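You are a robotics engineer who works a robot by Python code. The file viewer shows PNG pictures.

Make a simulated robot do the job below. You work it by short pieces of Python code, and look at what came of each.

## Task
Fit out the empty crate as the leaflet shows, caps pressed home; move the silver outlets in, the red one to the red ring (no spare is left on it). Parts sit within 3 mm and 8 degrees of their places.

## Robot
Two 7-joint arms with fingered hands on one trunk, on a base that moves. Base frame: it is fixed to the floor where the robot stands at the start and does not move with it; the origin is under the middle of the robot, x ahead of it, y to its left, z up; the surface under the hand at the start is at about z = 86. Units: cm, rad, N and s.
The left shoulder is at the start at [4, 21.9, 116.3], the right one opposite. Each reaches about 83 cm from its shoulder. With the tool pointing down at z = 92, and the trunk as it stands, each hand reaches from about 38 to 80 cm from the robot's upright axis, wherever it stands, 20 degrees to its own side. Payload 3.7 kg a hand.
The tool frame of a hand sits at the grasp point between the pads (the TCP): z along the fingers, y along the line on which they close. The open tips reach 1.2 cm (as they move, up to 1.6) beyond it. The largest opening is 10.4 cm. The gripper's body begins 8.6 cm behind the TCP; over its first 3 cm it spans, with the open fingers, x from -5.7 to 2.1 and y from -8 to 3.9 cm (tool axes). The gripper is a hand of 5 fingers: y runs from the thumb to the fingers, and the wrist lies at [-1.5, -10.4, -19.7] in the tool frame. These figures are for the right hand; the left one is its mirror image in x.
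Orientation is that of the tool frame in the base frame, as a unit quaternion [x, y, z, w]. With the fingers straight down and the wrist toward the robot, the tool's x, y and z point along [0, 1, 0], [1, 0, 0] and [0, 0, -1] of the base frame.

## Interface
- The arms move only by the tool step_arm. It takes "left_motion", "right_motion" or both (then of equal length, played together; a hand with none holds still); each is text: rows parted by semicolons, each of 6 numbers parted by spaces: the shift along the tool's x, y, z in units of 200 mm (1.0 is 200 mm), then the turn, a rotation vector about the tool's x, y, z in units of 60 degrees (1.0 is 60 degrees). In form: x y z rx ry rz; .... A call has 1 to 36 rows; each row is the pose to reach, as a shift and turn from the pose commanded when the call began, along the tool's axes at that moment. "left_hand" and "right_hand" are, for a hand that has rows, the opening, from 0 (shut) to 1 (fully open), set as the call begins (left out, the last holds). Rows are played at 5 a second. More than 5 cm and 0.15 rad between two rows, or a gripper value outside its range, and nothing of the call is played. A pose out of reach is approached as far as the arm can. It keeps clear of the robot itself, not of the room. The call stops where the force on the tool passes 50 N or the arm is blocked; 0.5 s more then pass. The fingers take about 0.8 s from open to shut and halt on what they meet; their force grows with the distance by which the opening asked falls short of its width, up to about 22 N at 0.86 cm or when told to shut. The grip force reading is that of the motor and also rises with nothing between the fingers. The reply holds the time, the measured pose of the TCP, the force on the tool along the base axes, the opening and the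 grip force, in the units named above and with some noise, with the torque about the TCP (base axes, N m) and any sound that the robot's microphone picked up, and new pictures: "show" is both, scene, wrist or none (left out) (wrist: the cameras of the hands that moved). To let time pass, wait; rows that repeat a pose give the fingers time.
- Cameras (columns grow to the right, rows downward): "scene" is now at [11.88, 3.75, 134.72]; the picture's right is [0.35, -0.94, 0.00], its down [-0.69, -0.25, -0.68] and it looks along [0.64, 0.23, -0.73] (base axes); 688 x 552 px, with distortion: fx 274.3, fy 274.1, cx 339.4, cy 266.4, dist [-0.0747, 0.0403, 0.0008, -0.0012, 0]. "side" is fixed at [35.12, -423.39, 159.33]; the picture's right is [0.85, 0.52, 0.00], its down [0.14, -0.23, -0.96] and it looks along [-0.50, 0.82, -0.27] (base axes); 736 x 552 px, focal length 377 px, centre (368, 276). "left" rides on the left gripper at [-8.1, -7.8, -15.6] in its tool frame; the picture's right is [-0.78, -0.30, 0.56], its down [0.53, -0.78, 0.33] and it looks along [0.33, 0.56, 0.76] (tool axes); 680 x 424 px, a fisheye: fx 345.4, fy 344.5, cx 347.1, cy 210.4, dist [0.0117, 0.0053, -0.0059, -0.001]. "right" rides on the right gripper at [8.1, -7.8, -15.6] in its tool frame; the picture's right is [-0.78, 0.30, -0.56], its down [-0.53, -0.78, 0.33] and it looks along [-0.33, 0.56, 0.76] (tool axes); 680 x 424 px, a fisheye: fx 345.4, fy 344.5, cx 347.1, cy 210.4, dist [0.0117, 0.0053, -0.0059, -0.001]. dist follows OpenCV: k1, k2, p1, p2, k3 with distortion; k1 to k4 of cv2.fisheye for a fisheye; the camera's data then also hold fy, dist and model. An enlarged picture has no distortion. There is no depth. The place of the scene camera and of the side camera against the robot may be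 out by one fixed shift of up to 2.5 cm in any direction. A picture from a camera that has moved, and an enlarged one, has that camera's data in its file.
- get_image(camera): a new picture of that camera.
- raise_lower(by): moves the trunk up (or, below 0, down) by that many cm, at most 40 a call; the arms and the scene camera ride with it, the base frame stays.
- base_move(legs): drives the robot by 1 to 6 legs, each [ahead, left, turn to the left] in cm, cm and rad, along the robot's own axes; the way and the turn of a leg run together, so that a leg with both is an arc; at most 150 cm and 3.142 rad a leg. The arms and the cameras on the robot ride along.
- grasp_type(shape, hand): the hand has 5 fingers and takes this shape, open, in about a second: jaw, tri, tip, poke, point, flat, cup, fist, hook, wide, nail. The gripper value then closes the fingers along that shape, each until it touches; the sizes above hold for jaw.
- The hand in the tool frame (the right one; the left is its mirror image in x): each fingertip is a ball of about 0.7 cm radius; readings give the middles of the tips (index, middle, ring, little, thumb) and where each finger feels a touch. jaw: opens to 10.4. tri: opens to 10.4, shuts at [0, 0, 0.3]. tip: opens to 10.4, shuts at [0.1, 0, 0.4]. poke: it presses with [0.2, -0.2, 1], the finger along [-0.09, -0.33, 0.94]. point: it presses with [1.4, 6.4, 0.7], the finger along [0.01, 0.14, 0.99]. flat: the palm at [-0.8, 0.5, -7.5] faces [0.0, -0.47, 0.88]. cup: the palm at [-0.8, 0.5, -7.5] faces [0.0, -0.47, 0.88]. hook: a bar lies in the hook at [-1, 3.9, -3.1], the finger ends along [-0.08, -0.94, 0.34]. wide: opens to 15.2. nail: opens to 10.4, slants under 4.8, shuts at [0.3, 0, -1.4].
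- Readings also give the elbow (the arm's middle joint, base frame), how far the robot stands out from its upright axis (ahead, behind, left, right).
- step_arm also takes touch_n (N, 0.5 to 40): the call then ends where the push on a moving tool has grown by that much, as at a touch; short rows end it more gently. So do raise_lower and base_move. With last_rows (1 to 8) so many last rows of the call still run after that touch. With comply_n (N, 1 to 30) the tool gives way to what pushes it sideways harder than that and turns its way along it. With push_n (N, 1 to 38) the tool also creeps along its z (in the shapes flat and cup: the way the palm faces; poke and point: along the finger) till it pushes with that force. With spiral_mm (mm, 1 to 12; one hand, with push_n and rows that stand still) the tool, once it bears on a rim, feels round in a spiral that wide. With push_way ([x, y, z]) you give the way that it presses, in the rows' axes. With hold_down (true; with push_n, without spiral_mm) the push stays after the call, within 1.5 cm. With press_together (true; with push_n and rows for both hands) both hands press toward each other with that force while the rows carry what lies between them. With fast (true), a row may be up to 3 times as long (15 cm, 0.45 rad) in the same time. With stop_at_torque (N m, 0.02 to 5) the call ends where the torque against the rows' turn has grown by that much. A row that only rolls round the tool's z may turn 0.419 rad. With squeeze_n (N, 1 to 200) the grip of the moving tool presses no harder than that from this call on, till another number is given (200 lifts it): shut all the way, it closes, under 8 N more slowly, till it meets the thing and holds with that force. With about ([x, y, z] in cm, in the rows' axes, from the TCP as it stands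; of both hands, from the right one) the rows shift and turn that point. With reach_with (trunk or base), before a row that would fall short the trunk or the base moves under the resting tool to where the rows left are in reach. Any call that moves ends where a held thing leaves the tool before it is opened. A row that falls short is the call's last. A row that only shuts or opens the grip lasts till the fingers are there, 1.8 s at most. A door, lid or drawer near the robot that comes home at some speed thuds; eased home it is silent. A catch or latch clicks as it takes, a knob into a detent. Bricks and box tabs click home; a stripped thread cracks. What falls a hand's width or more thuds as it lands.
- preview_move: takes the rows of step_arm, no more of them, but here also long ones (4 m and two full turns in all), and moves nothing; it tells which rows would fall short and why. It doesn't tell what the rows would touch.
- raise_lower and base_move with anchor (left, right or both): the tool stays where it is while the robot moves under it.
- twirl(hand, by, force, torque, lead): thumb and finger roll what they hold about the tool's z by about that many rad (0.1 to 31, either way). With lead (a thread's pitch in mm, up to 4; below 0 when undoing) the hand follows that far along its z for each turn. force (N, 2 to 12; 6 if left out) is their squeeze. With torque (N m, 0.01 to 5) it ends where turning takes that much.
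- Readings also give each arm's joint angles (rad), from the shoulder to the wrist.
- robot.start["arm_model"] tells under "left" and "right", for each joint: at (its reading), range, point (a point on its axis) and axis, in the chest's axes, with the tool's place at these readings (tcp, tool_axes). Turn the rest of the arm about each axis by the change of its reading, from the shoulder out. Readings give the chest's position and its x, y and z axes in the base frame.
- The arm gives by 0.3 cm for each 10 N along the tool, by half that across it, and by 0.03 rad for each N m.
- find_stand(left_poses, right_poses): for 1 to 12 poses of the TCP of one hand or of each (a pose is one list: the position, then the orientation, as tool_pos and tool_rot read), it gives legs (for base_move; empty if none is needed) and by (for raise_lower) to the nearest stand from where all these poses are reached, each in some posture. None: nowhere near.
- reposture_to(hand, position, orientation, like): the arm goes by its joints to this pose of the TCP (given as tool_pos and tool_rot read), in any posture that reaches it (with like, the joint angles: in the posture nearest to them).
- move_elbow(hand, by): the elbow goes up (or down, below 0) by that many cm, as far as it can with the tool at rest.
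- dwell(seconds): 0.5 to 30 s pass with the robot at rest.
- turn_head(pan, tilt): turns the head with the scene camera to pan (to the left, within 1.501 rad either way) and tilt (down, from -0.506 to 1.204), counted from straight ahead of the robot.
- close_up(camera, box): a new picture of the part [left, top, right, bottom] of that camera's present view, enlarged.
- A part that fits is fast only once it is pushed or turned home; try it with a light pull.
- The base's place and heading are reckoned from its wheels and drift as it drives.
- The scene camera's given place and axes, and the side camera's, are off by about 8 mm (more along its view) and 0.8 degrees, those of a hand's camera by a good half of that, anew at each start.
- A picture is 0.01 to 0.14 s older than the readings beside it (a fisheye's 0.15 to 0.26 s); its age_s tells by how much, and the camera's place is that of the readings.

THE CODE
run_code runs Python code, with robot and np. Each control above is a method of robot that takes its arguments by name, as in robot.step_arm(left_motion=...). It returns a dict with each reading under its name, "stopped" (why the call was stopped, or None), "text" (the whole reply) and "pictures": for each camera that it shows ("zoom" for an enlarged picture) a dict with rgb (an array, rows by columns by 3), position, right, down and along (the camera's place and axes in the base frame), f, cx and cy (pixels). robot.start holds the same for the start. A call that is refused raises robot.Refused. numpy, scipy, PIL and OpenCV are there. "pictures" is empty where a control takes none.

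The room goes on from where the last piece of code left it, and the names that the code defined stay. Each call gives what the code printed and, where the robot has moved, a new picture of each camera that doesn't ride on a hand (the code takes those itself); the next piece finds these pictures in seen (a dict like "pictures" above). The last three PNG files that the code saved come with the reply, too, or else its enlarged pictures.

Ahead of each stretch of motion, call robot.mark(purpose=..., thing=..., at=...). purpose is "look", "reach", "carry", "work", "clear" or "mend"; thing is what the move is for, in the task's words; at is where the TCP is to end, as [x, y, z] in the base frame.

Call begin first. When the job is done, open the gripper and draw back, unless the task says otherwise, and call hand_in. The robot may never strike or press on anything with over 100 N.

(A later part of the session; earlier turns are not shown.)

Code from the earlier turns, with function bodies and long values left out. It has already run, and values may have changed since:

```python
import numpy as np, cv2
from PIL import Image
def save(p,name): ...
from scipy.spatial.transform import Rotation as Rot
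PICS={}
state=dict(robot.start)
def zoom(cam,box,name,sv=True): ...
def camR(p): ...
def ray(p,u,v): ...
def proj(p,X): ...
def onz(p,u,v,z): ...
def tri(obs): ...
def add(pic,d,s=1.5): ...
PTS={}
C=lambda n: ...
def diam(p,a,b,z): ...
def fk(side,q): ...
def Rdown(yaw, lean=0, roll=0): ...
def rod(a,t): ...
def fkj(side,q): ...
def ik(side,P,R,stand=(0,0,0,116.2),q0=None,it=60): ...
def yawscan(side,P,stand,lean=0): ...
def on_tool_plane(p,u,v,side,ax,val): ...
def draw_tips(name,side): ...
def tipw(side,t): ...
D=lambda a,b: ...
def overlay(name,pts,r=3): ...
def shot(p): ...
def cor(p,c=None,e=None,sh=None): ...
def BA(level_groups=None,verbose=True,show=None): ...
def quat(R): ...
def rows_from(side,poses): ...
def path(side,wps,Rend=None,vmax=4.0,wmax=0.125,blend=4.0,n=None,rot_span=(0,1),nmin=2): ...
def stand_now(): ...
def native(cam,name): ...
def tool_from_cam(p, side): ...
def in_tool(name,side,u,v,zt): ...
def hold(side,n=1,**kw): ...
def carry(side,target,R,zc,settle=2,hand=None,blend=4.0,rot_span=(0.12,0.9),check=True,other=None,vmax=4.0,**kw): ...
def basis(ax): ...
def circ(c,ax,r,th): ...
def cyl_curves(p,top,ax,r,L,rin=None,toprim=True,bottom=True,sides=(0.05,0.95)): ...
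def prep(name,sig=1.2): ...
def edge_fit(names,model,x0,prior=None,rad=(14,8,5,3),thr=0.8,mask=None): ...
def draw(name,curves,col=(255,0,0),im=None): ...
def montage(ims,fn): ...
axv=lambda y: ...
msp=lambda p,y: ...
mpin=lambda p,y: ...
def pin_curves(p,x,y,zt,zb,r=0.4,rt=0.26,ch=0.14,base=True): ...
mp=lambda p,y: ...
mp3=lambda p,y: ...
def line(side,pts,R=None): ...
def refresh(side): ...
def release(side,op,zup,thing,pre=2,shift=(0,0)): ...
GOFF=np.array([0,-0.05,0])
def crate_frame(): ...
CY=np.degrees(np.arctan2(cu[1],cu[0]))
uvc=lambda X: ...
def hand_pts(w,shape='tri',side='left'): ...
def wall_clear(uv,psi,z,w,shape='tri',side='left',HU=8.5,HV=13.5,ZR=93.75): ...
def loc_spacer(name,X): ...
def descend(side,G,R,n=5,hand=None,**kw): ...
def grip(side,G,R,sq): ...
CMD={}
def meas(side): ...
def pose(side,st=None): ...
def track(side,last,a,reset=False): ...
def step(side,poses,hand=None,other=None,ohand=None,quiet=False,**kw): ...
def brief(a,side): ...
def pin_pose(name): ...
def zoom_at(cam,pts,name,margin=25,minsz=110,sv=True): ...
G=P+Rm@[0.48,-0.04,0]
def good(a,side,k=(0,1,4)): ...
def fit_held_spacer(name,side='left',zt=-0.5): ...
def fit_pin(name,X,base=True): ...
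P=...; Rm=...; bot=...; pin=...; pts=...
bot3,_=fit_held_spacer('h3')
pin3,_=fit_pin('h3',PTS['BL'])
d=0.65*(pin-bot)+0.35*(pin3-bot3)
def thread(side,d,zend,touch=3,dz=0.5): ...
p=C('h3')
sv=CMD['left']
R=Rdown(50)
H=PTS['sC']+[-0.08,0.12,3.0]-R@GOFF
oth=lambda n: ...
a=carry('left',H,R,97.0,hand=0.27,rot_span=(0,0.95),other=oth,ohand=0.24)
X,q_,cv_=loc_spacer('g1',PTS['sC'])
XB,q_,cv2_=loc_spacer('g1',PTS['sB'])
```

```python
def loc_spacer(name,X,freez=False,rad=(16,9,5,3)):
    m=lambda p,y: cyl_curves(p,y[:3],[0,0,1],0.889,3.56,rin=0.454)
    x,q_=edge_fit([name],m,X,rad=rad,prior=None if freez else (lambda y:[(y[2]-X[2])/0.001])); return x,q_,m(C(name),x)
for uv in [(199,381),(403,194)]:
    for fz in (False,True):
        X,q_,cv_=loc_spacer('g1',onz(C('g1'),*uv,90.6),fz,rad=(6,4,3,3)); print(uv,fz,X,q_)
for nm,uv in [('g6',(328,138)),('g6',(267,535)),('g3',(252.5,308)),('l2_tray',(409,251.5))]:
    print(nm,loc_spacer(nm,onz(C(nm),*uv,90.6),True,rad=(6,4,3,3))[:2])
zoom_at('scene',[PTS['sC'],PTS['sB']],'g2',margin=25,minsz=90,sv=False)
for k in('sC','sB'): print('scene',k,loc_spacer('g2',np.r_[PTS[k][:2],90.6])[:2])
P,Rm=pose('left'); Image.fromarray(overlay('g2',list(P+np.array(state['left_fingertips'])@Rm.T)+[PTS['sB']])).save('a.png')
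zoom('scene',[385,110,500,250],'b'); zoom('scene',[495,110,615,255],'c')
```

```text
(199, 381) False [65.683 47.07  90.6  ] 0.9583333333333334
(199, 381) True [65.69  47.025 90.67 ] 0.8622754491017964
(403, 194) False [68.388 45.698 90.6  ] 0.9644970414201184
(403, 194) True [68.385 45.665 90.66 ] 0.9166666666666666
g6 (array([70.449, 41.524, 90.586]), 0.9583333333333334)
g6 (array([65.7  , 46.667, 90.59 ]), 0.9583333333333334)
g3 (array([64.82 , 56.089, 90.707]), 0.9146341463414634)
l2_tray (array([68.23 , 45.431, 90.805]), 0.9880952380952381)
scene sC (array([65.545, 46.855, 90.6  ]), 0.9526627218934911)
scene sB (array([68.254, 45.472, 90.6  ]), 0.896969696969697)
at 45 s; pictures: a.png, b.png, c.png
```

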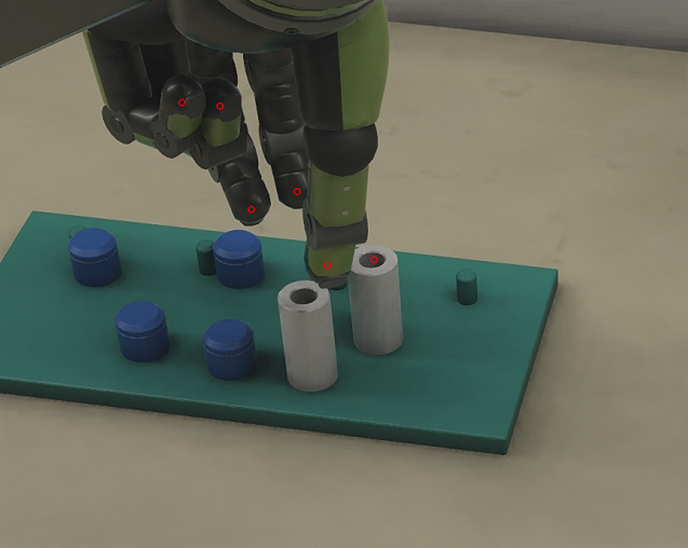

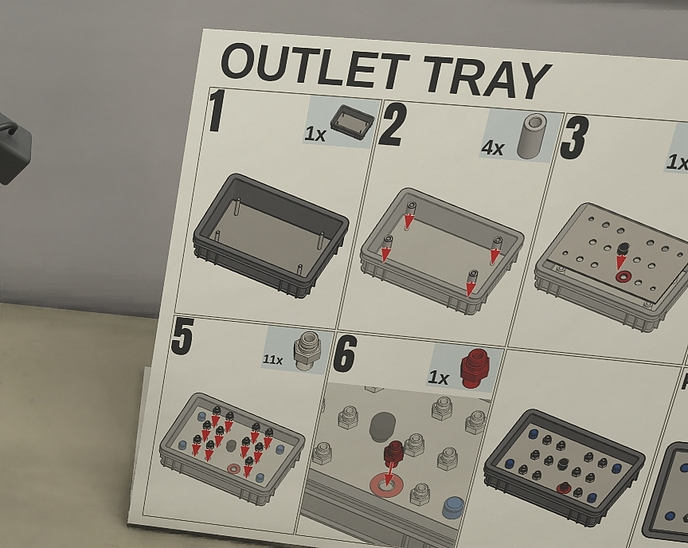

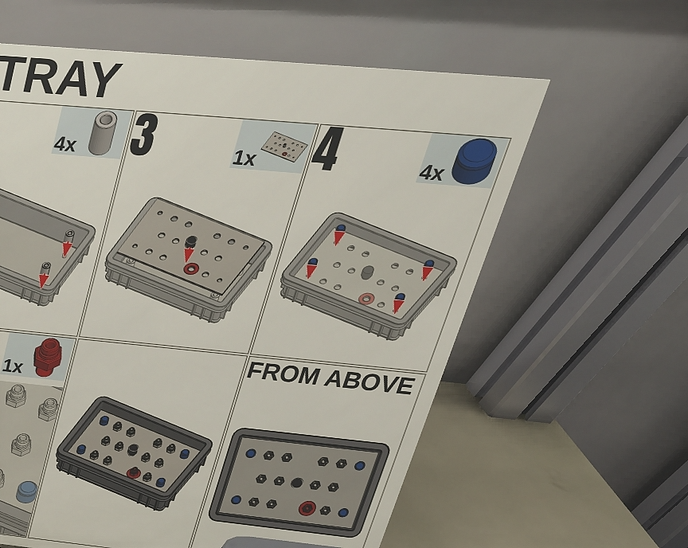

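```python
def pick_spacer(X):
    P,Rm=pose('left'); G=X+[0,0,-0.55]-Rm@GOFF
    a=descend('left',G,Rm,n=6)
    P,Rm=pose('left'); zoom_at('left',[P+Rm@[0,0,-0.5],P+Rm@[0,0,3.1]],'g1',margin=45,sv=False)
    X2,q_,cv_=loc_spacer('g1',P+Rm@[0,-0.05,-0.55],True,rad=(16,9,5,3,3)); t=Rm.T@(X2-P); print('at grasp',t,q_)
    Image.fromarray(draw('g1',cv_)).save('g1.png')
    if q_<0.8 or abs(t[0])>0.35: return None
    if abs(t[0])>0.11 or abs(t[1]-GOFF[1])>0.2: step('left',[(P+Rm@[t[0],t[1]-GOFF[1],0],Rm)])
    a=hold('left',1,hand=0,squeeze_n=7); print(a['left_fingertips']); return a
def over_pin(k,yaw):
    robot.mark(purpose='carry',thing='spacer',at=[float(PTS[k][0]),float(PTS[k][1]),91.5])
    a=carry('left',PTS[k]+[0,0,4.5],Rdown(yaw),99.5)
    if a is None: return None
    P,Rm=pose('left'); pts=[PTS[k],PTS[k]-[0,0,5.3],P+Rm@[0,0,-0.5]]
    zoom_at('left',pts,'h1',margin=30,sv=False); zoom_at('scene',pts,'h3',margin=25,minsz=90,sv=False);zoom_at('right',pts,'h2',margin=20,minsz=80,sv=False)
    ims=[];ds=[]
    for n in('h1','h3','h2'):
        try:
            bot,c1_=fit_held_spacer(n,zt=-0.6); pin,c2_=fit_pin(n,PTS[k]); print(n,'need',pin-bot); ds.append(pin-bot); ims.append(draw(n,c2_,(0,255,0),draw(n,c1_)))
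        except Exception as e: print(n,e); ds.append(None); ims.append(PICS[n]['rgb'])
    montage(ims,'a.png'); return ds
X=np.array([65.69,47.03,90.67])
robot.mark(purpose='reach',thing='spacer',at=[65.7,47.0,90.1])
a=pick_spacer(X)
if a and good(a,'left'): ds=over_pin('FR',42)
```

```text
t 46.8 left pos [65.739 47.068 90.125] yaw 50.0 F [-0.3, -0.1, -0.4] w 2.77 g 0.2 stopped: None
   err [ 0.117 -0.     0.035]
at grasp [-0.258 -0.35  -1.118] 0.6666666666666666
at 47 s; pictures: scene, side, g1.png
```

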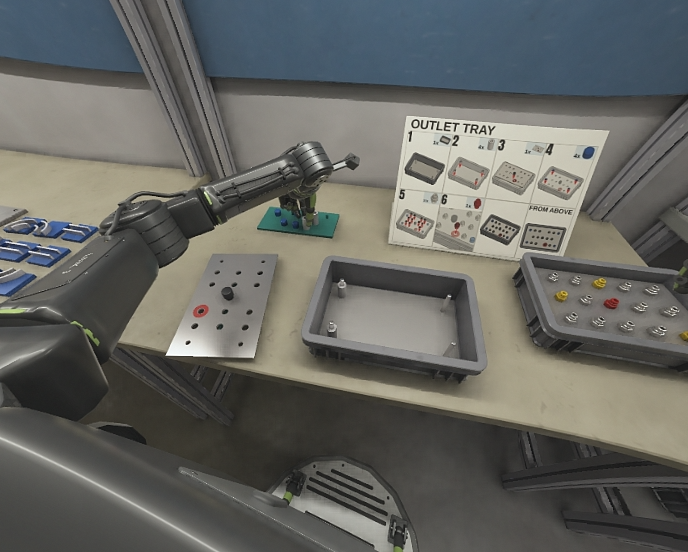

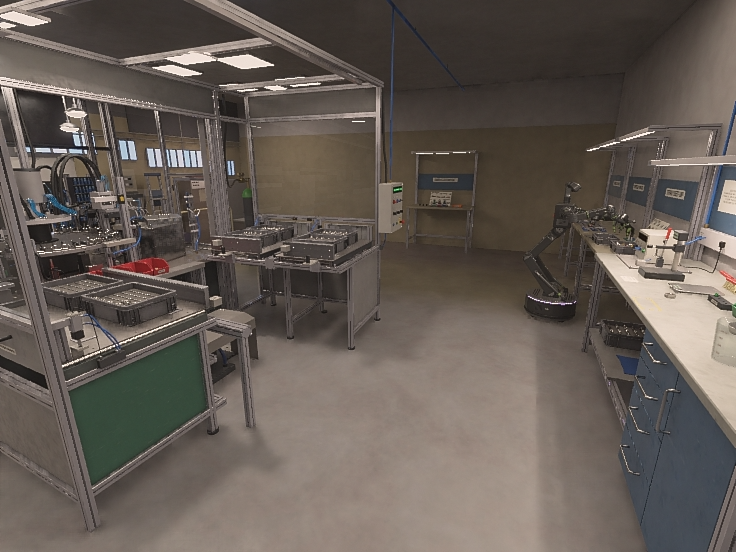

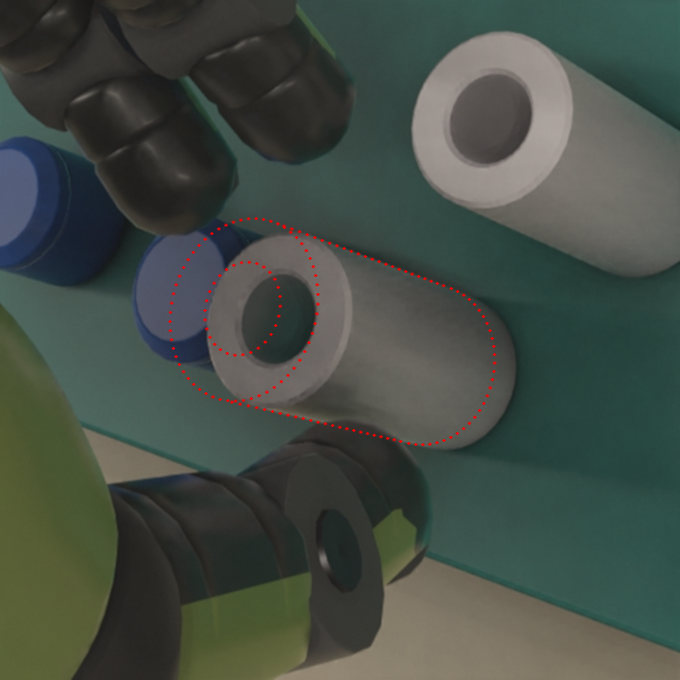

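```python
def gradimg(name):
    p=PICS[name]
    if 'gr' not in p:
        gs=[np.gradient(ch) for ch in prep(name)]
        p['gr']=(sum(g[1]*g[1] for g in gs)/3,sum(g[0]*g[1] for g in gs)/3,sum(g[0]*g[0] for g in gs)/3)
    return p['gr']
def grid_shift(name,curves,rng=45,st=1.5,cap=2.5):
    p=C(name); cs=[proj(p,c) for c in curves]; uv=np.vstack(cs); tg=np.vstack([np.gradient(c,axis=0) for c in cs]); nr=np.c_[-tg[:,1],tg[:,0]]; nr/=np.linalg.norm(nr,axis=1)[:,None]+1e-9
    gxx,gxy,gyy=gradimg(name); H,W=gxx.shape; o=np.arange(-rng,rng+.1,st); DU,DV=np.meshgrid(o,o)
    U=np.clip(np.round(uv[:,0][None]+DU.ravel()[:,None]).astype(int),0,W-1); V=np.clip(np.round(uv[:,1][None]+DV.ravel()[:,None]).astype(int),0,H-1)
    gn=np.sqrt(np.maximum(0,gxx[V,U]*nr[:,0]**2+2*gxy[V,U]*nr[:,0]*nr[:,1]+gyy[V,U]*nr[:,1]**2)); gt=np.sqrt(np.maximum(0,gxx[V,U]+gyy[V,U]-gn**2))
    sc=np.clip(gn-1.5*gt,0,cap).mean(1); k=np.argmax(sc); return np.array([DU.ravel()[k],DV.ravel()[k]]),sc[k]
def shifted(name,X,duv): p=C(name); uv=proj(p,X)[0]+duv; return onz(p,*uv,X[2])
def loc_spacer(name,X,freez=True,rad=(5,4,3,3)):
    m=lambda p,y: cyl_curves(p,y[:3],[0,0,1],0.889,3.56,rin=0.454)
    duv,sc=grid_shift(name,m(C(name),X)[:2]); X=shifted(name,np.array(X),duv)
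    x,q_=edge_fit([name],m,X,rad=rad,prior=lambda y:[(y[2]-X[2])/(0.3 if freez else 0.001)]); return x,q_,m(C(name),x)
P,Rm=pose('left')
X2,q_,cv_=loc_spacer('g1',P+Rm@[0,-0.05,-0.55]); print('stale',Rm.T@(X2-P),q_)
a=hold('left',1)
zoom_at('left',[P+Rm@[0,0,-0.5],P+Rm@[0,0,3.1]],'g1',margin=45,sv=False)
X2,q_,cv_=loc_spacer('g1',P+Rm@[0,-0.05,-0.55]); print('settled',Rm.T@(X2-P),q_)
Image.fromarray(draw('g1',cv_)).save('g1.png')
```

```text
stale [-0.175 -0.276 -0.347] 0.7904191616766467
t 47.1 left pos [65.739 47.068 90.125] yaw 50.0 F [-0.3, 0.4, 0.0] w 2.77 g 0.1 stopped: None
   > left_mean force: [0.26, 0.43, 0.08]
settled [-0.172 -0.229 -0.507] 0.7857142857142857
at 47 s; pictures: scene, side, g1.png
```

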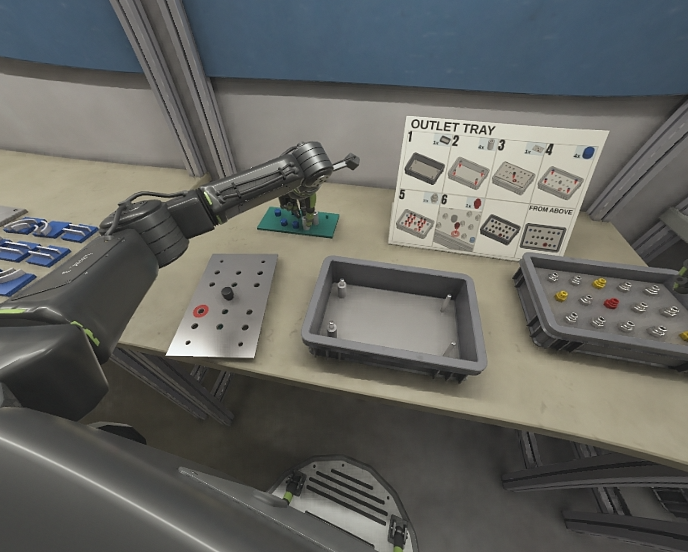

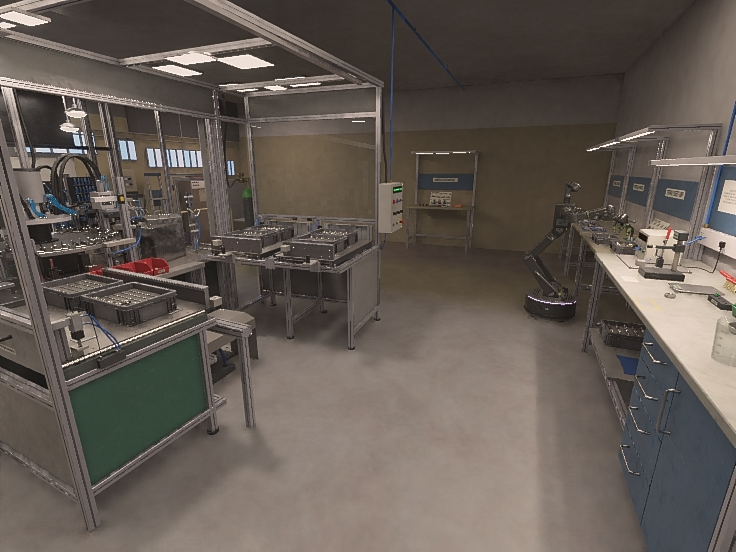

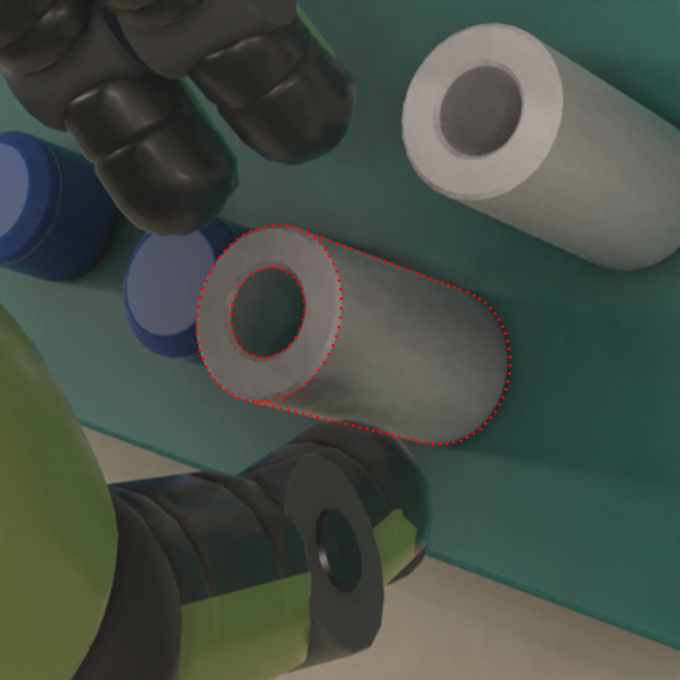

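```python
t=Rm.T@(X2-P)
step('left',[(P+Rm@[t[0],t[1]-GOFF[1],0],Rm)])
a=hold('left',1,hand=0,squeeze_n=7); print(a['left_fingertips'])
if good(a,'left'): ds=over_pin('FR',42)
```

```text
t 47.8 left pos [65.763 46.832 90.134] yaw 49.9 F [-0.3, -0.2, -0.7] w 2.77 g 0.0 stopped: None
   err [0.062 0.086 0.073]
t 48.9 left pos [65.763 46.832 90.134] yaw 49.9 F [-0.3, 0.1, 0.2] w 1.05 g 5.2 stopped: None
   > left_mean force: [0.05, 0.27, 0.24]
   > left_touch: [[-0.46, 0.82, 0.4], [0.5, 0.69, 0.45], -, -, [0.09, -0.79, 0.29]]
[[-0.97, 1.08, 0.43], [0.99, 1.33, 0.42], [2.45, -0.76, -5.59], [3.66, -0.75, -6.22], [-0.03, -1.34, 0.32]]
t 53.1 left pos [41.25   8.036 96.707] yaw 42.0 F [0.2, 0.6, -0.7] w 1.07 g 6.4 stopped: None
   > left_mean force: [0.02, 0.28, 0.01]
   > left_touch: [[-0.48, 0.66, 0.42], [0.57, 0.78, 0.31], -, -, [0.01, -0.84, 0.32]]
   err [-0.001 -0.261 -0.106]
held: tool top [-0.007  0.056 -0.6  ] bot [-0.037  0.08   3.   ] tilt [-0.574  0.124] 0.8389261744966443
pin [41.079  8.153] 0.8765432098765432 was [41.25   8.067 92.219]
h1 need [-0.254  0.092 -1.487]
held: tool top [ 0.016  0.05  -0.6  ] bot [-0.088  0.051  3.   ] tilt [-1.084  1.233] 0.7394366197183099
pin [41.374  8.036] 0.6451612903225806 was [41.25   8.067 92.219]
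h3 need [ 0.029  0.032 -1.487]
held: tool top [-0.137  0.047 -0.6  ] bot [-0.402 -0.245  3.   ] tilt [0.649 6.265] 0.5517241379310345
pin [41.081  7.93 ] 0.7303370786516854 was [41.25   8.067 92.219]
h2 need [-0.255  0.357 -1.487]
at 53 s; pictures: scene, side
```

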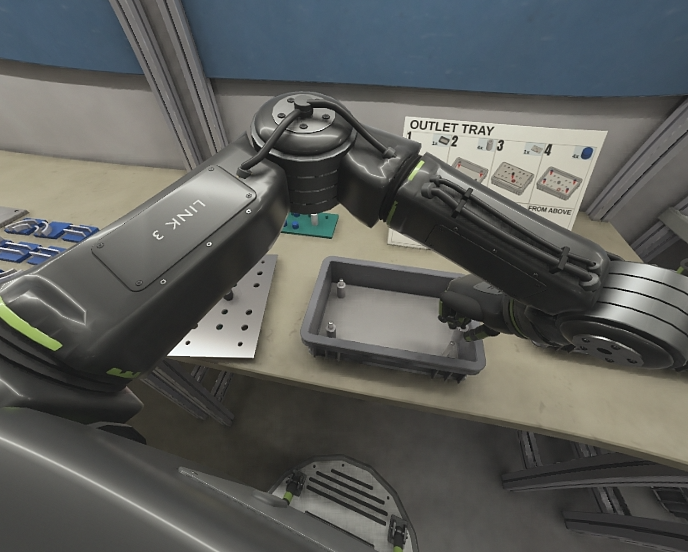

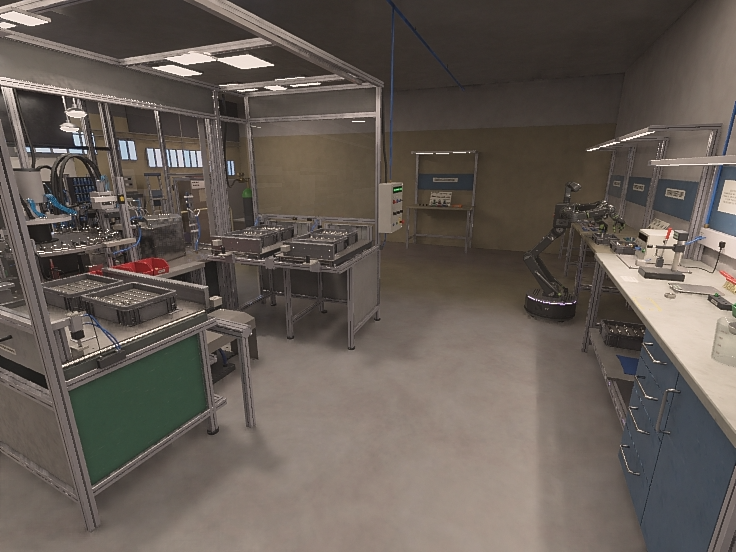

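View /workdir/runs/start0/a.png

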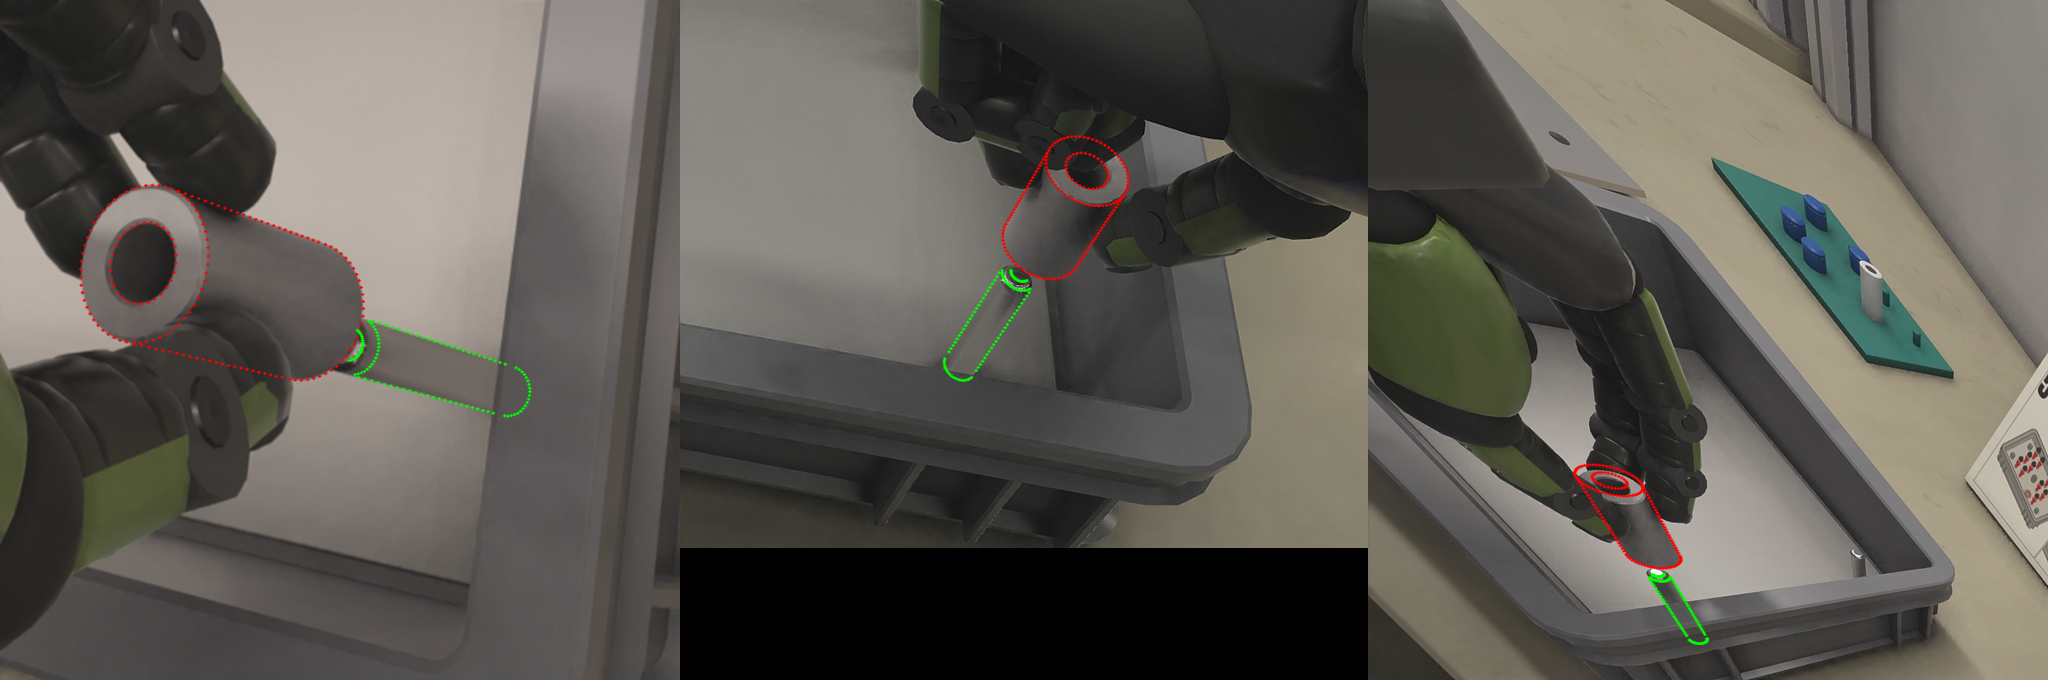

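```python
def fuse(names,ds,X,sal={'left':0.1,'right':0.15,'scene':0.2},sp={'left':0.03,'right':0.05,'scene':0.04}):
    A=[];b=[]
    for n,d in zip(names,ds):
        if d is None: continue
        v=(X-C(n)['position'])[:2]; v/=np.linalg.norm(v); w=np.array([-v[1],v[0]]); c=PICS[n]['cam']
        A+=[v/sal[c],w/sp[c]]; b+=[v@d[:2]/sal[c],w@d[:2]/sp[c]]
    return np.r_[np.linalg.lstsq(np.array(A),np.array(b),rcond=None)[0],0]
d=fuse(['h1','h3'],ds[:2],PTS['FR']); print(d)
a=thread('left',d,90.6)
zoom_at('left',[PTS['FR']],'h4',margin=55,sv=True)
```

```text
[-0.246  0.129  0.   ]
t 56.2 left pos [41.009  8.149 90.584] yaw 42.0 F [0.8, -2.0, -0.1] w 1.06 g 4.8 stopped: None
   > left_touch: [[-0.51, 0.74, 0.41], [0.52, 0.86, 0.26], -, -, [0.05, -0.81, 0.29]]
   err [ 0.035 -0.139 -0.134]
at 56 s; pictures: scene, side, h4.png
```

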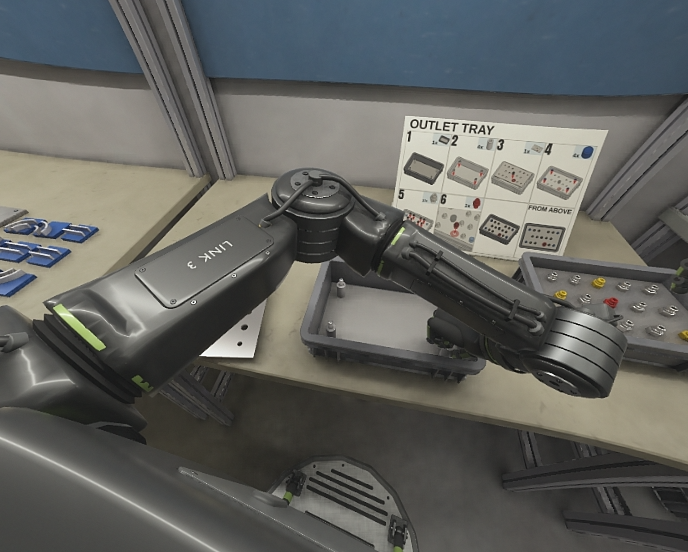

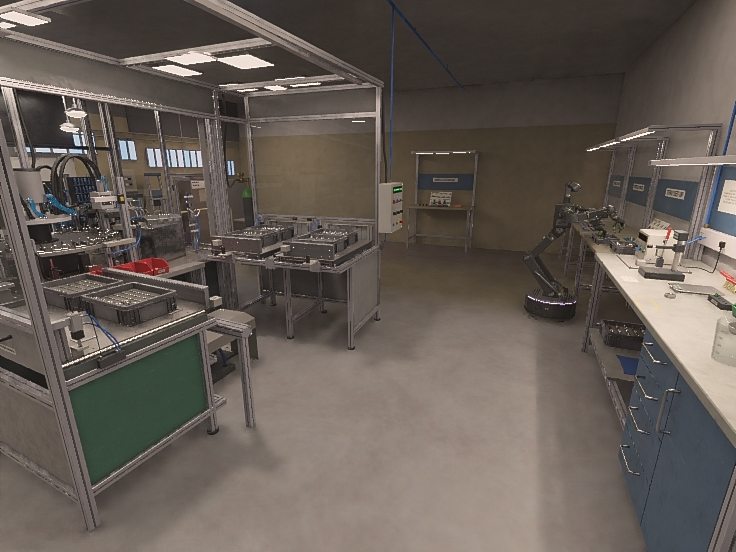

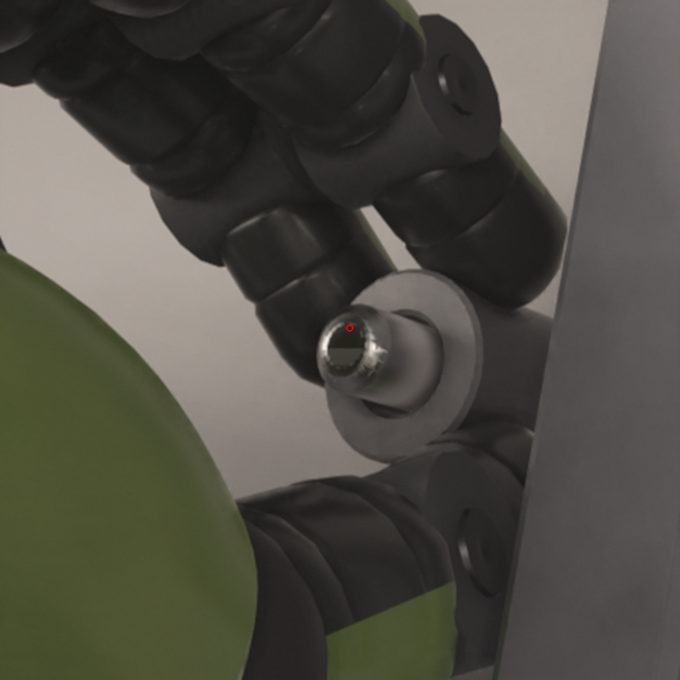

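```python
def pick_spacer(X):
    P,Rm=pose('left'); G=X+[0,0,-0.55]-Rm@GOFF
    a=descend('left',G,Rm,n=6)
    P,Rm=pose('left'); zoom_at('left',[P+Rm@[0,0,-0.5],P+Rm@[0,0,3.1]],'g1',margin=45,sv=False)
    X2,q_,cv_=loc_spacer('g1',P+Rm@[0,-0.05,-0.4]); t=Rm.T@(X2-P); print('at grasp',t,q_)
    Image.fromarray(draw('g1',cv_)).save('g1.png')
    if q_<0.72 or abs(t[0])>0.4: return None
    if abs(t[0])>0.1 or abs(t[1]-GOFF[1])>0.2: step('left',[(P+Rm@[t[0],t[1]-GOFF[1],0],Rm)])
    a=hold('left',1,hand=0,squeeze_n=7); print(a['left_fingertips']); return a
def montage(ims,fn,W=1380):
    H=max(i.shape[0] for i in ims); im=np.hstack([np.pad(i,((0,H-i.shape[0]),(0,0),(0,0))) for i in ims])
    if im.shape[1]>W: im=cv2.resize(im,None,fx=W/im.shape[1],fy=W/im.shape[1],interpolation=cv2.INTER_AREA)
    Image.fromarray(im).save(fn)
a=release('left',0.17,96.0,'spacer')
R=Rdown(45); H=PTS['sB']+[0,0.05,3.0]-R@GOFF
robot.mark(purpose='reach',thing='spacer',at=[68.3,45.45,90.1])
a=carry('left',H,R,97.0,hand=0.27,rot_span=(0,0.95))
zoom_at('left',[PTS['sB'],PTS['sB']-[0,0,3.6]],'g1',margin=45,sv=False)
X,q_,cv_=loc_spacer('g1',PTS['sB']); print(X,q_)
if q_>0.75:
    a=pick_spacer(0.6*X+0.4*PTS['sB'])
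    if a and good(a,'left'): ds=over_pin('BR',58)
```

```text
t 58.3 left pos [41.012  8.131 95.996] yaw 42.1 F [0.0, -0.3, 0.0] w 1.68 g 0.2 stopped: None
   err [ 0.027 -0.146 -0.031]
t 62.1 left pos [68.315 45.489 93.607] yaw 45.0 F [-0.8, 0.0, -1.2] w 2.63 g 0.1 stopped: None
   > left_mean force: [-0.25, -0.39, -0.19]
   err [-0.033 -0.041  0.02 ]
[68.404 45.445 90.571] 0.8698224852071006
t 63.8 left pos [68.4   45.475 90.051] yaw 45.0 F [0.8, -0.4, 0.2] w 2.63 g 0.0 stopped: None
   err [0.07  0.081 0.136]
at grasp [-0.055 -0.058 -0.504] 0.7804878048780488
t 64.9 left pos [68.4   45.475 90.051] yaw 45.0 F [-0.5, 0.4, 0.8] w 0.84 g 4.6 stopped: None
   > left_mean force: [0.14, 0.02, 0.08]
   > left_touch: [[-0.58, 0.58, 0.35], [0.62, 0.67, 0.37], -, -, [-0.11, -0.9, 0.24]]
[[-0.85, 1.08, 0.44], [0.93, 1.02, 0.36], [2.44, -0.74, -5.74], [3.5, -0.84, -6.34], [0.01, -1.51, 0.27]]
t 68.7 left pos [51.129  9.615 96.692] yaw 58.0 F [0.9, -0.5, 0.5] w 0.99 g 6.8 stopped: None
   > left_mean force: [-0.18, -0.13, -0.16]
   > left_touch: [[-0.58, 0.7, 0.47], [0.6, 0.67, 0.4], -, -, [-0.07, -0.71, 0.34]]
   err [ 0.019 -0.09  -0.114]
held: tool top [-0.097  0.039 -0.6  ] bot [0.032 0.012 3.   ] tilt [ 1.953 -0.736] 0.8627450980392157
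pin [51.046  9.634] 0.8271604938271605 was [51.127  9.626 92.206]
h1 need [-0.063 -0.009 -1.472]
held: tool top [ 0.018 -0.002 -0.6  ] bot [ 0.054 -0.048  3.   ] tilt [0.853 0.308] 0.7658227848101266
pin [51.164  9.658] 0.616822429906542 was [51.127  9.626 92.206]
h3 need [ 0.105  0.054 -1.472]
held: tool top [-0.073 -0.228 -0.6  ] bot [-0.02  -0.452  3.   ] tilt [2.586 2.561] 0.7619047619047619
pin [50.921  9.459] 0.873015873015873 was [51.127  9.626 92.206]
h2 need [ 0.014  0.236 -1.472]
at 69 s; pictures: scene, side, g1.png, a.png
```

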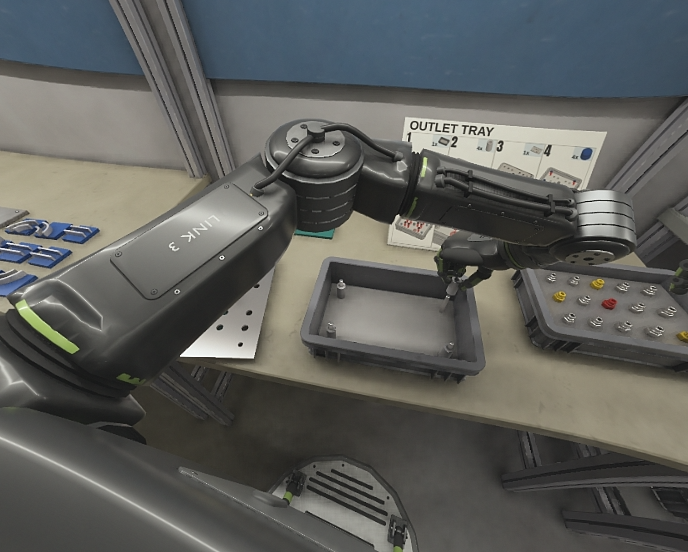

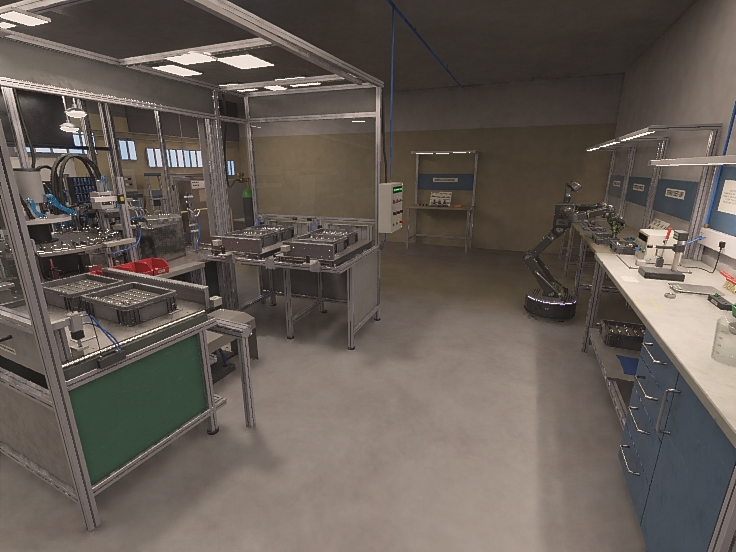

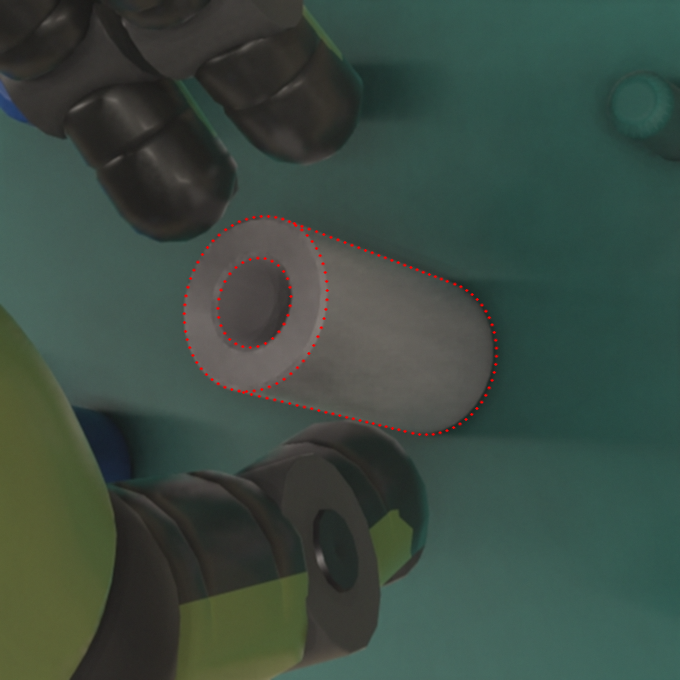

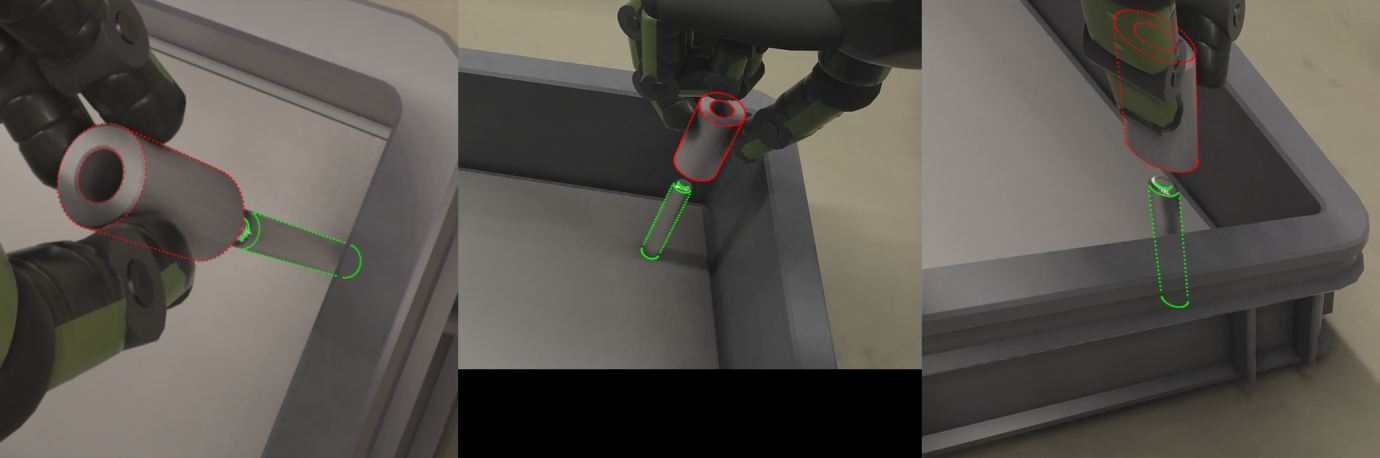

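```python
d=fuse(['h1','h3','h2'],ds,PTS['BR']); print(d)
a=thread('left',d,92.4)
if not a['stopped']:
    zoom_at('scene',[PTS['BR']],'h4',margin=25,minsz=90)
    a=release('left',0.17,96.0,'spacer')
    zoom_at('scene',[PTS[k] for k in('BL','BR','FL','FR')],'h5',margin=20)
```

```text
[-0.07   0.078  0.   ]
t 70.9 left pos [51.069  9.691 92.398] yaw 58.0 F [-1.1, 0.0, -0.2] w 1.0 g 6.9 stopped: None
   > left_touch: [[-0.59, 0.56, 0.49], [0.6, 0.76, 0.41], -, -, [0.01, -0.87, 0.28]]
   err [ 0.079 -0.027 -0.02 ]
t 72.8 left pos [51.07   9.689 95.992] yaw 58.0 F [0.9, 0.8, -0.9] w 1.77 g 0.0 stopped: None
   err [ 0.013 -0.014 -0.063]
at 73 s; pictures: scene, side, h4.png, h5.png
```

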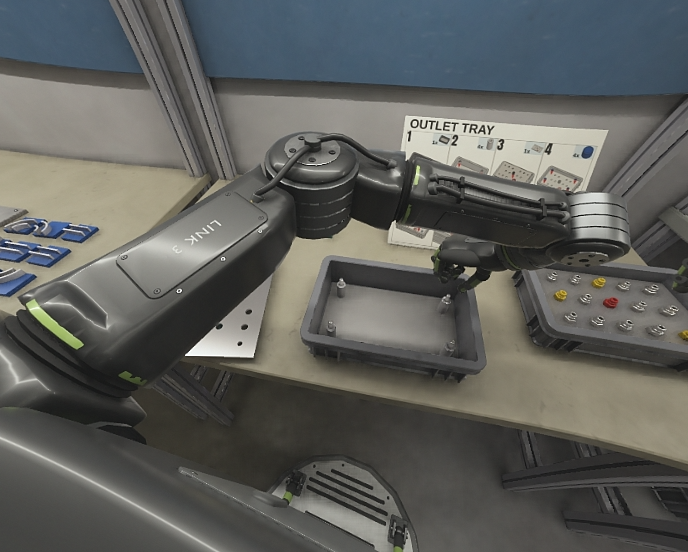

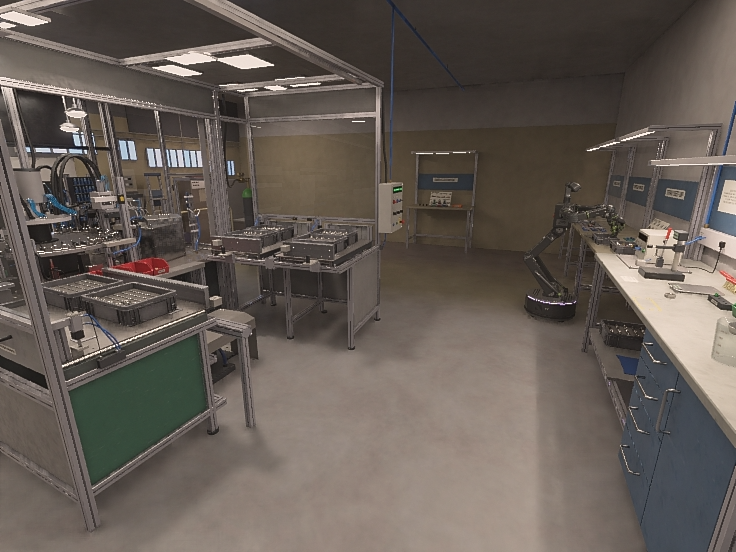

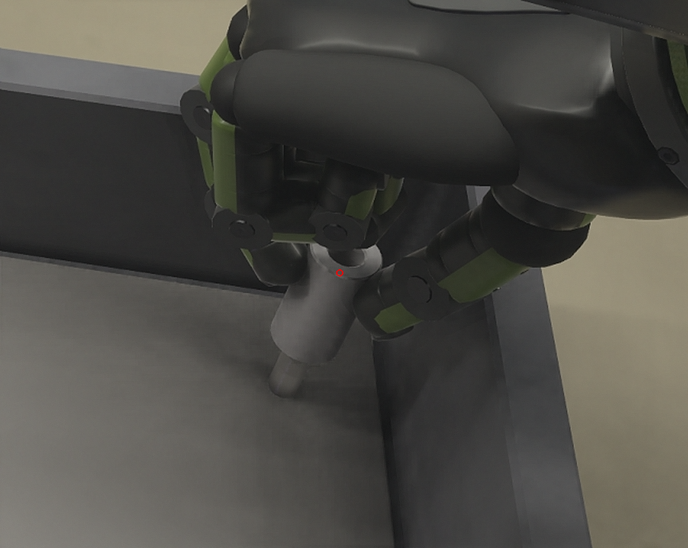

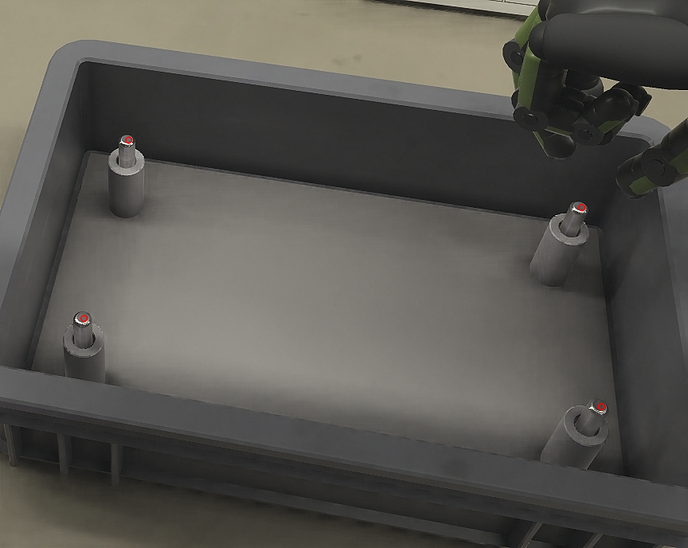

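```python
K=PTS['knob']
mk=lambda p,y: cyl_curves(p,[y[0],y[1],K[2]-0.1],[0,0,1],y[2],y[3])
x,q_=edge_fit(['s1_plate'],mk,[K[0],K[1],1.0,1.4],rad=(8,5,3)); print(x,q_)
ctr=np.mean([PTS[k] for k in('pFL','pFR','pNL','pNR')],0); v=PTS['pFL']+PTS['pFR']-PTS['pNL']-PTS['pNR']; PYAW=np.degrees(np.arctan2(v[1],v[0])); print(ctr,PYAW,CY+90-PYAW, np.linalg.norm(PTS['pcFL']-PTS['pcFR']),np.linalg.norm(PTS['pcFL']-PTS['pcNL']))
R=Rdown(-70); H=np.array([K[0],K[1],K[2]+3.0])
robot.mark(purpose='reach',thing='plate',at=[38.7,52.15,89.6])
a=carry('left',H,R,98.0,hand=0.32,rot_span=(0,0.95))
zoom_at('left',[K,K-[0,0,2.4]],'g1',margin=50,sv=True)
zoom_at('scene',[K],'g2',margin=25,minsz=90)
```

```text
[38.629 52.203  1.064  1.951] 0.8043478260869565
[38.574 52.117 87.749] 19.204786153018613 79.85049638551384 16.145684181833982 26.13654904622874
t 78.6 left pos [38.597 52.134 93.135] yaw -70.0 F [0.3, 0.6, -0.6] w 3.33 g 0.0 stopped: None
   > left_mean force: [0.13, 0.19, -0.14]
   err [-0.047  0.01   0.094]
at 79 s; pictures: scene, side, g1.png, g2.png
```

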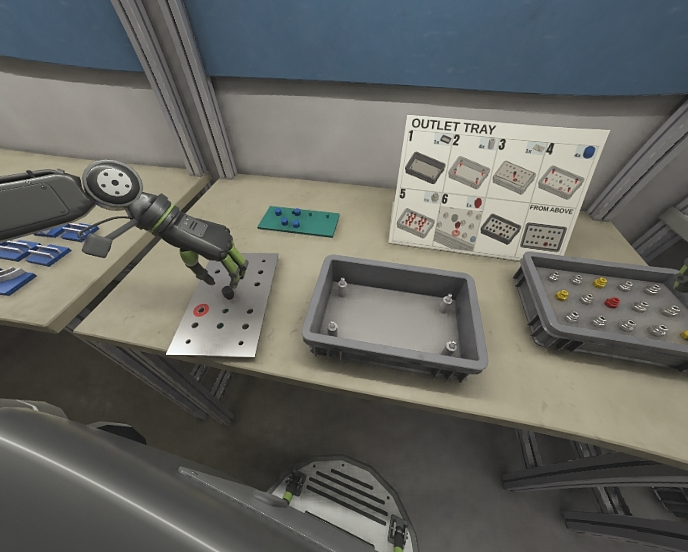

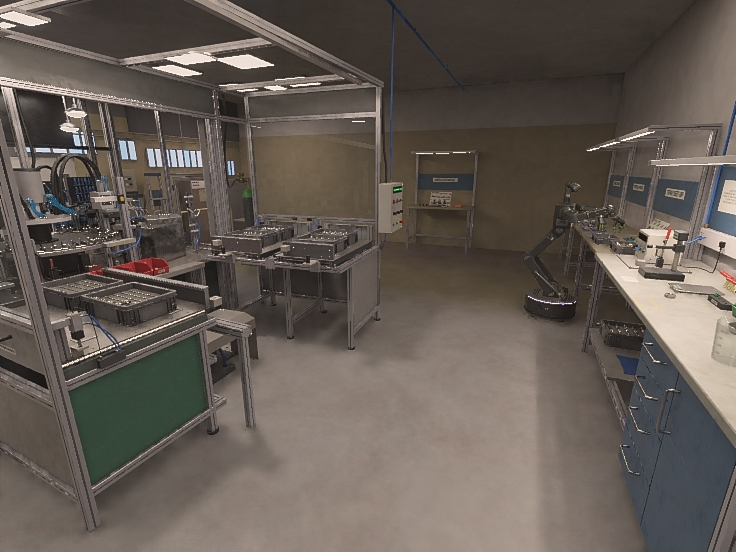

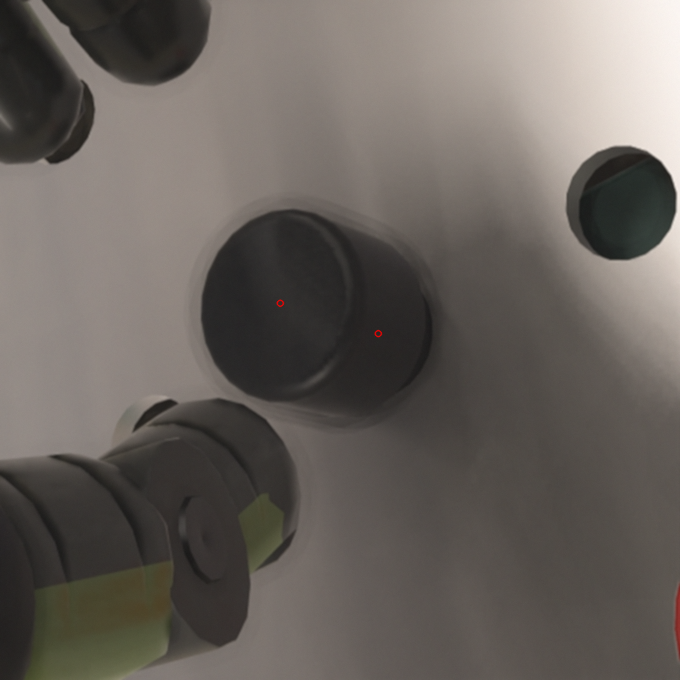

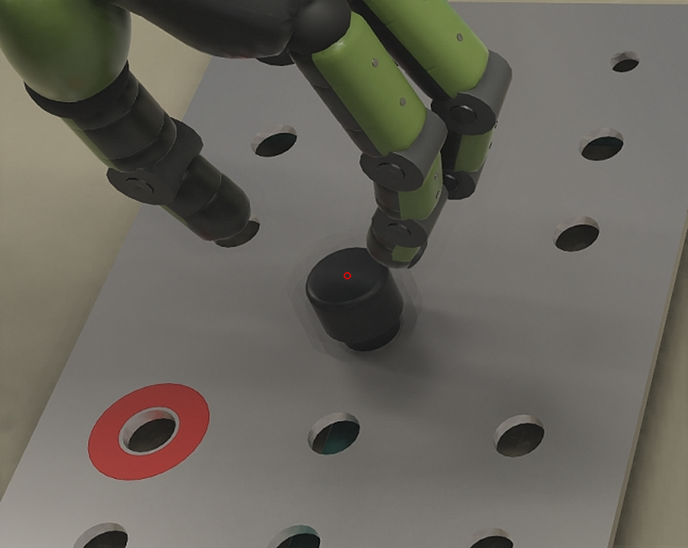

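```python
# plate frame: a along its length (toward the crate's left), b across (toward the crate's back), origin on the top face
HOLES=[(a_,b_) for a_ in(7,3.5,-3.5,-7) for b_ in(5,0,-5)]; CORN=[(a_,b_) for a_ in(10.5,-10.5) for b_ in(5,-5)]
def plate_T(y):  # x,y,z,yaw of length axis,tilt x,tilt y
    Rr=Rot.from_rotvec([y[4],y[5],0]).as_matrix()@rod([0,0,1],y[3]); return np.array(y[:3]),Rr
def plate_pt(y,ab,dz=0): o,Rr=plate_T(y); ab=np.atleast_2d(ab); return o+np.c_[ab[:,0],-ab[:,1],np.full(len(ab),dz)]@Rr.T
T24=np.linspace(0,2*np.pi,24,endpoint=False)
def plate_curves(p,y,HA=13.07,HB=8.07,rh=0.665,rc=0.48,edges=True):
    out=[plate_pt(y,np.c_[a_+r_*np.cos(T24),b_+r_*np.sin(T24)]) for L_,r_ in((HOLES,rh),(CORN,rc)) for a_,b_ in L_]
    if edges:
        for sg in(1,-1):
            out.append(plate_pt(y,np.c_[np.linspace(-HA+.3,HA-.3,50),np.full(50,sg*HB)])); out.append(plate_pt(y,np.c_[np.full(36,sg*HA),np.linspace(-HB+.3,HB-.3,36)]))
    return out
y0=np.r_[ctr,np.radians(PYAW),0,0]
for nm in('s1_plate','l1_plate'):
    x,q_=edge_fit([nm],lambda p,y: plate_curves(p,np.r_[y[:2],87.75,y[2],0,0],*y[3:]),np.r_[ctr[:2],np.radians(PYAW),13.07,8.07,0.665,0.48],rad=(4,3,2.5)); print(nm,x,np.degrees(x[2]),q_)
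P,Rm=pose('left'); Xk=onz(C('g1'),279,305,90.1); print(Rm.T@(Xk-P))
G=np.r_[Xk[:2],89.55]-Rm@GOFF
a=descend('left',G,Rm,n=6)
P,Rm=pose('left'); zoom_at('left',[P+Rm@[0,0,-0.5],P+Rm@[0,0,1.8]],'g1',margin=50,sv=True)
print(P)
```

```text
s1_plate [38.589 52.143  0.335 13.106  8.115  0.659  0.46 ] 19.21866380551836 0.9565217391304348
l1_plate [38.597 52.124  0.336 13.119  8.121  0.633  0.435] 19.225613375986374 1.0
[ 0.034 -0.007  3.035]
t 80.1 left pos [38.637 52.115 89.546] yaw -70.0 F [-0.1, 0.3, -0.1] w 3.33 g 0.1 stopped: None
   err [-0.066  0.085 -0.037]
[38.637 52.115 89.546]
at 80 s; pictures: scene, side, g1.png
```

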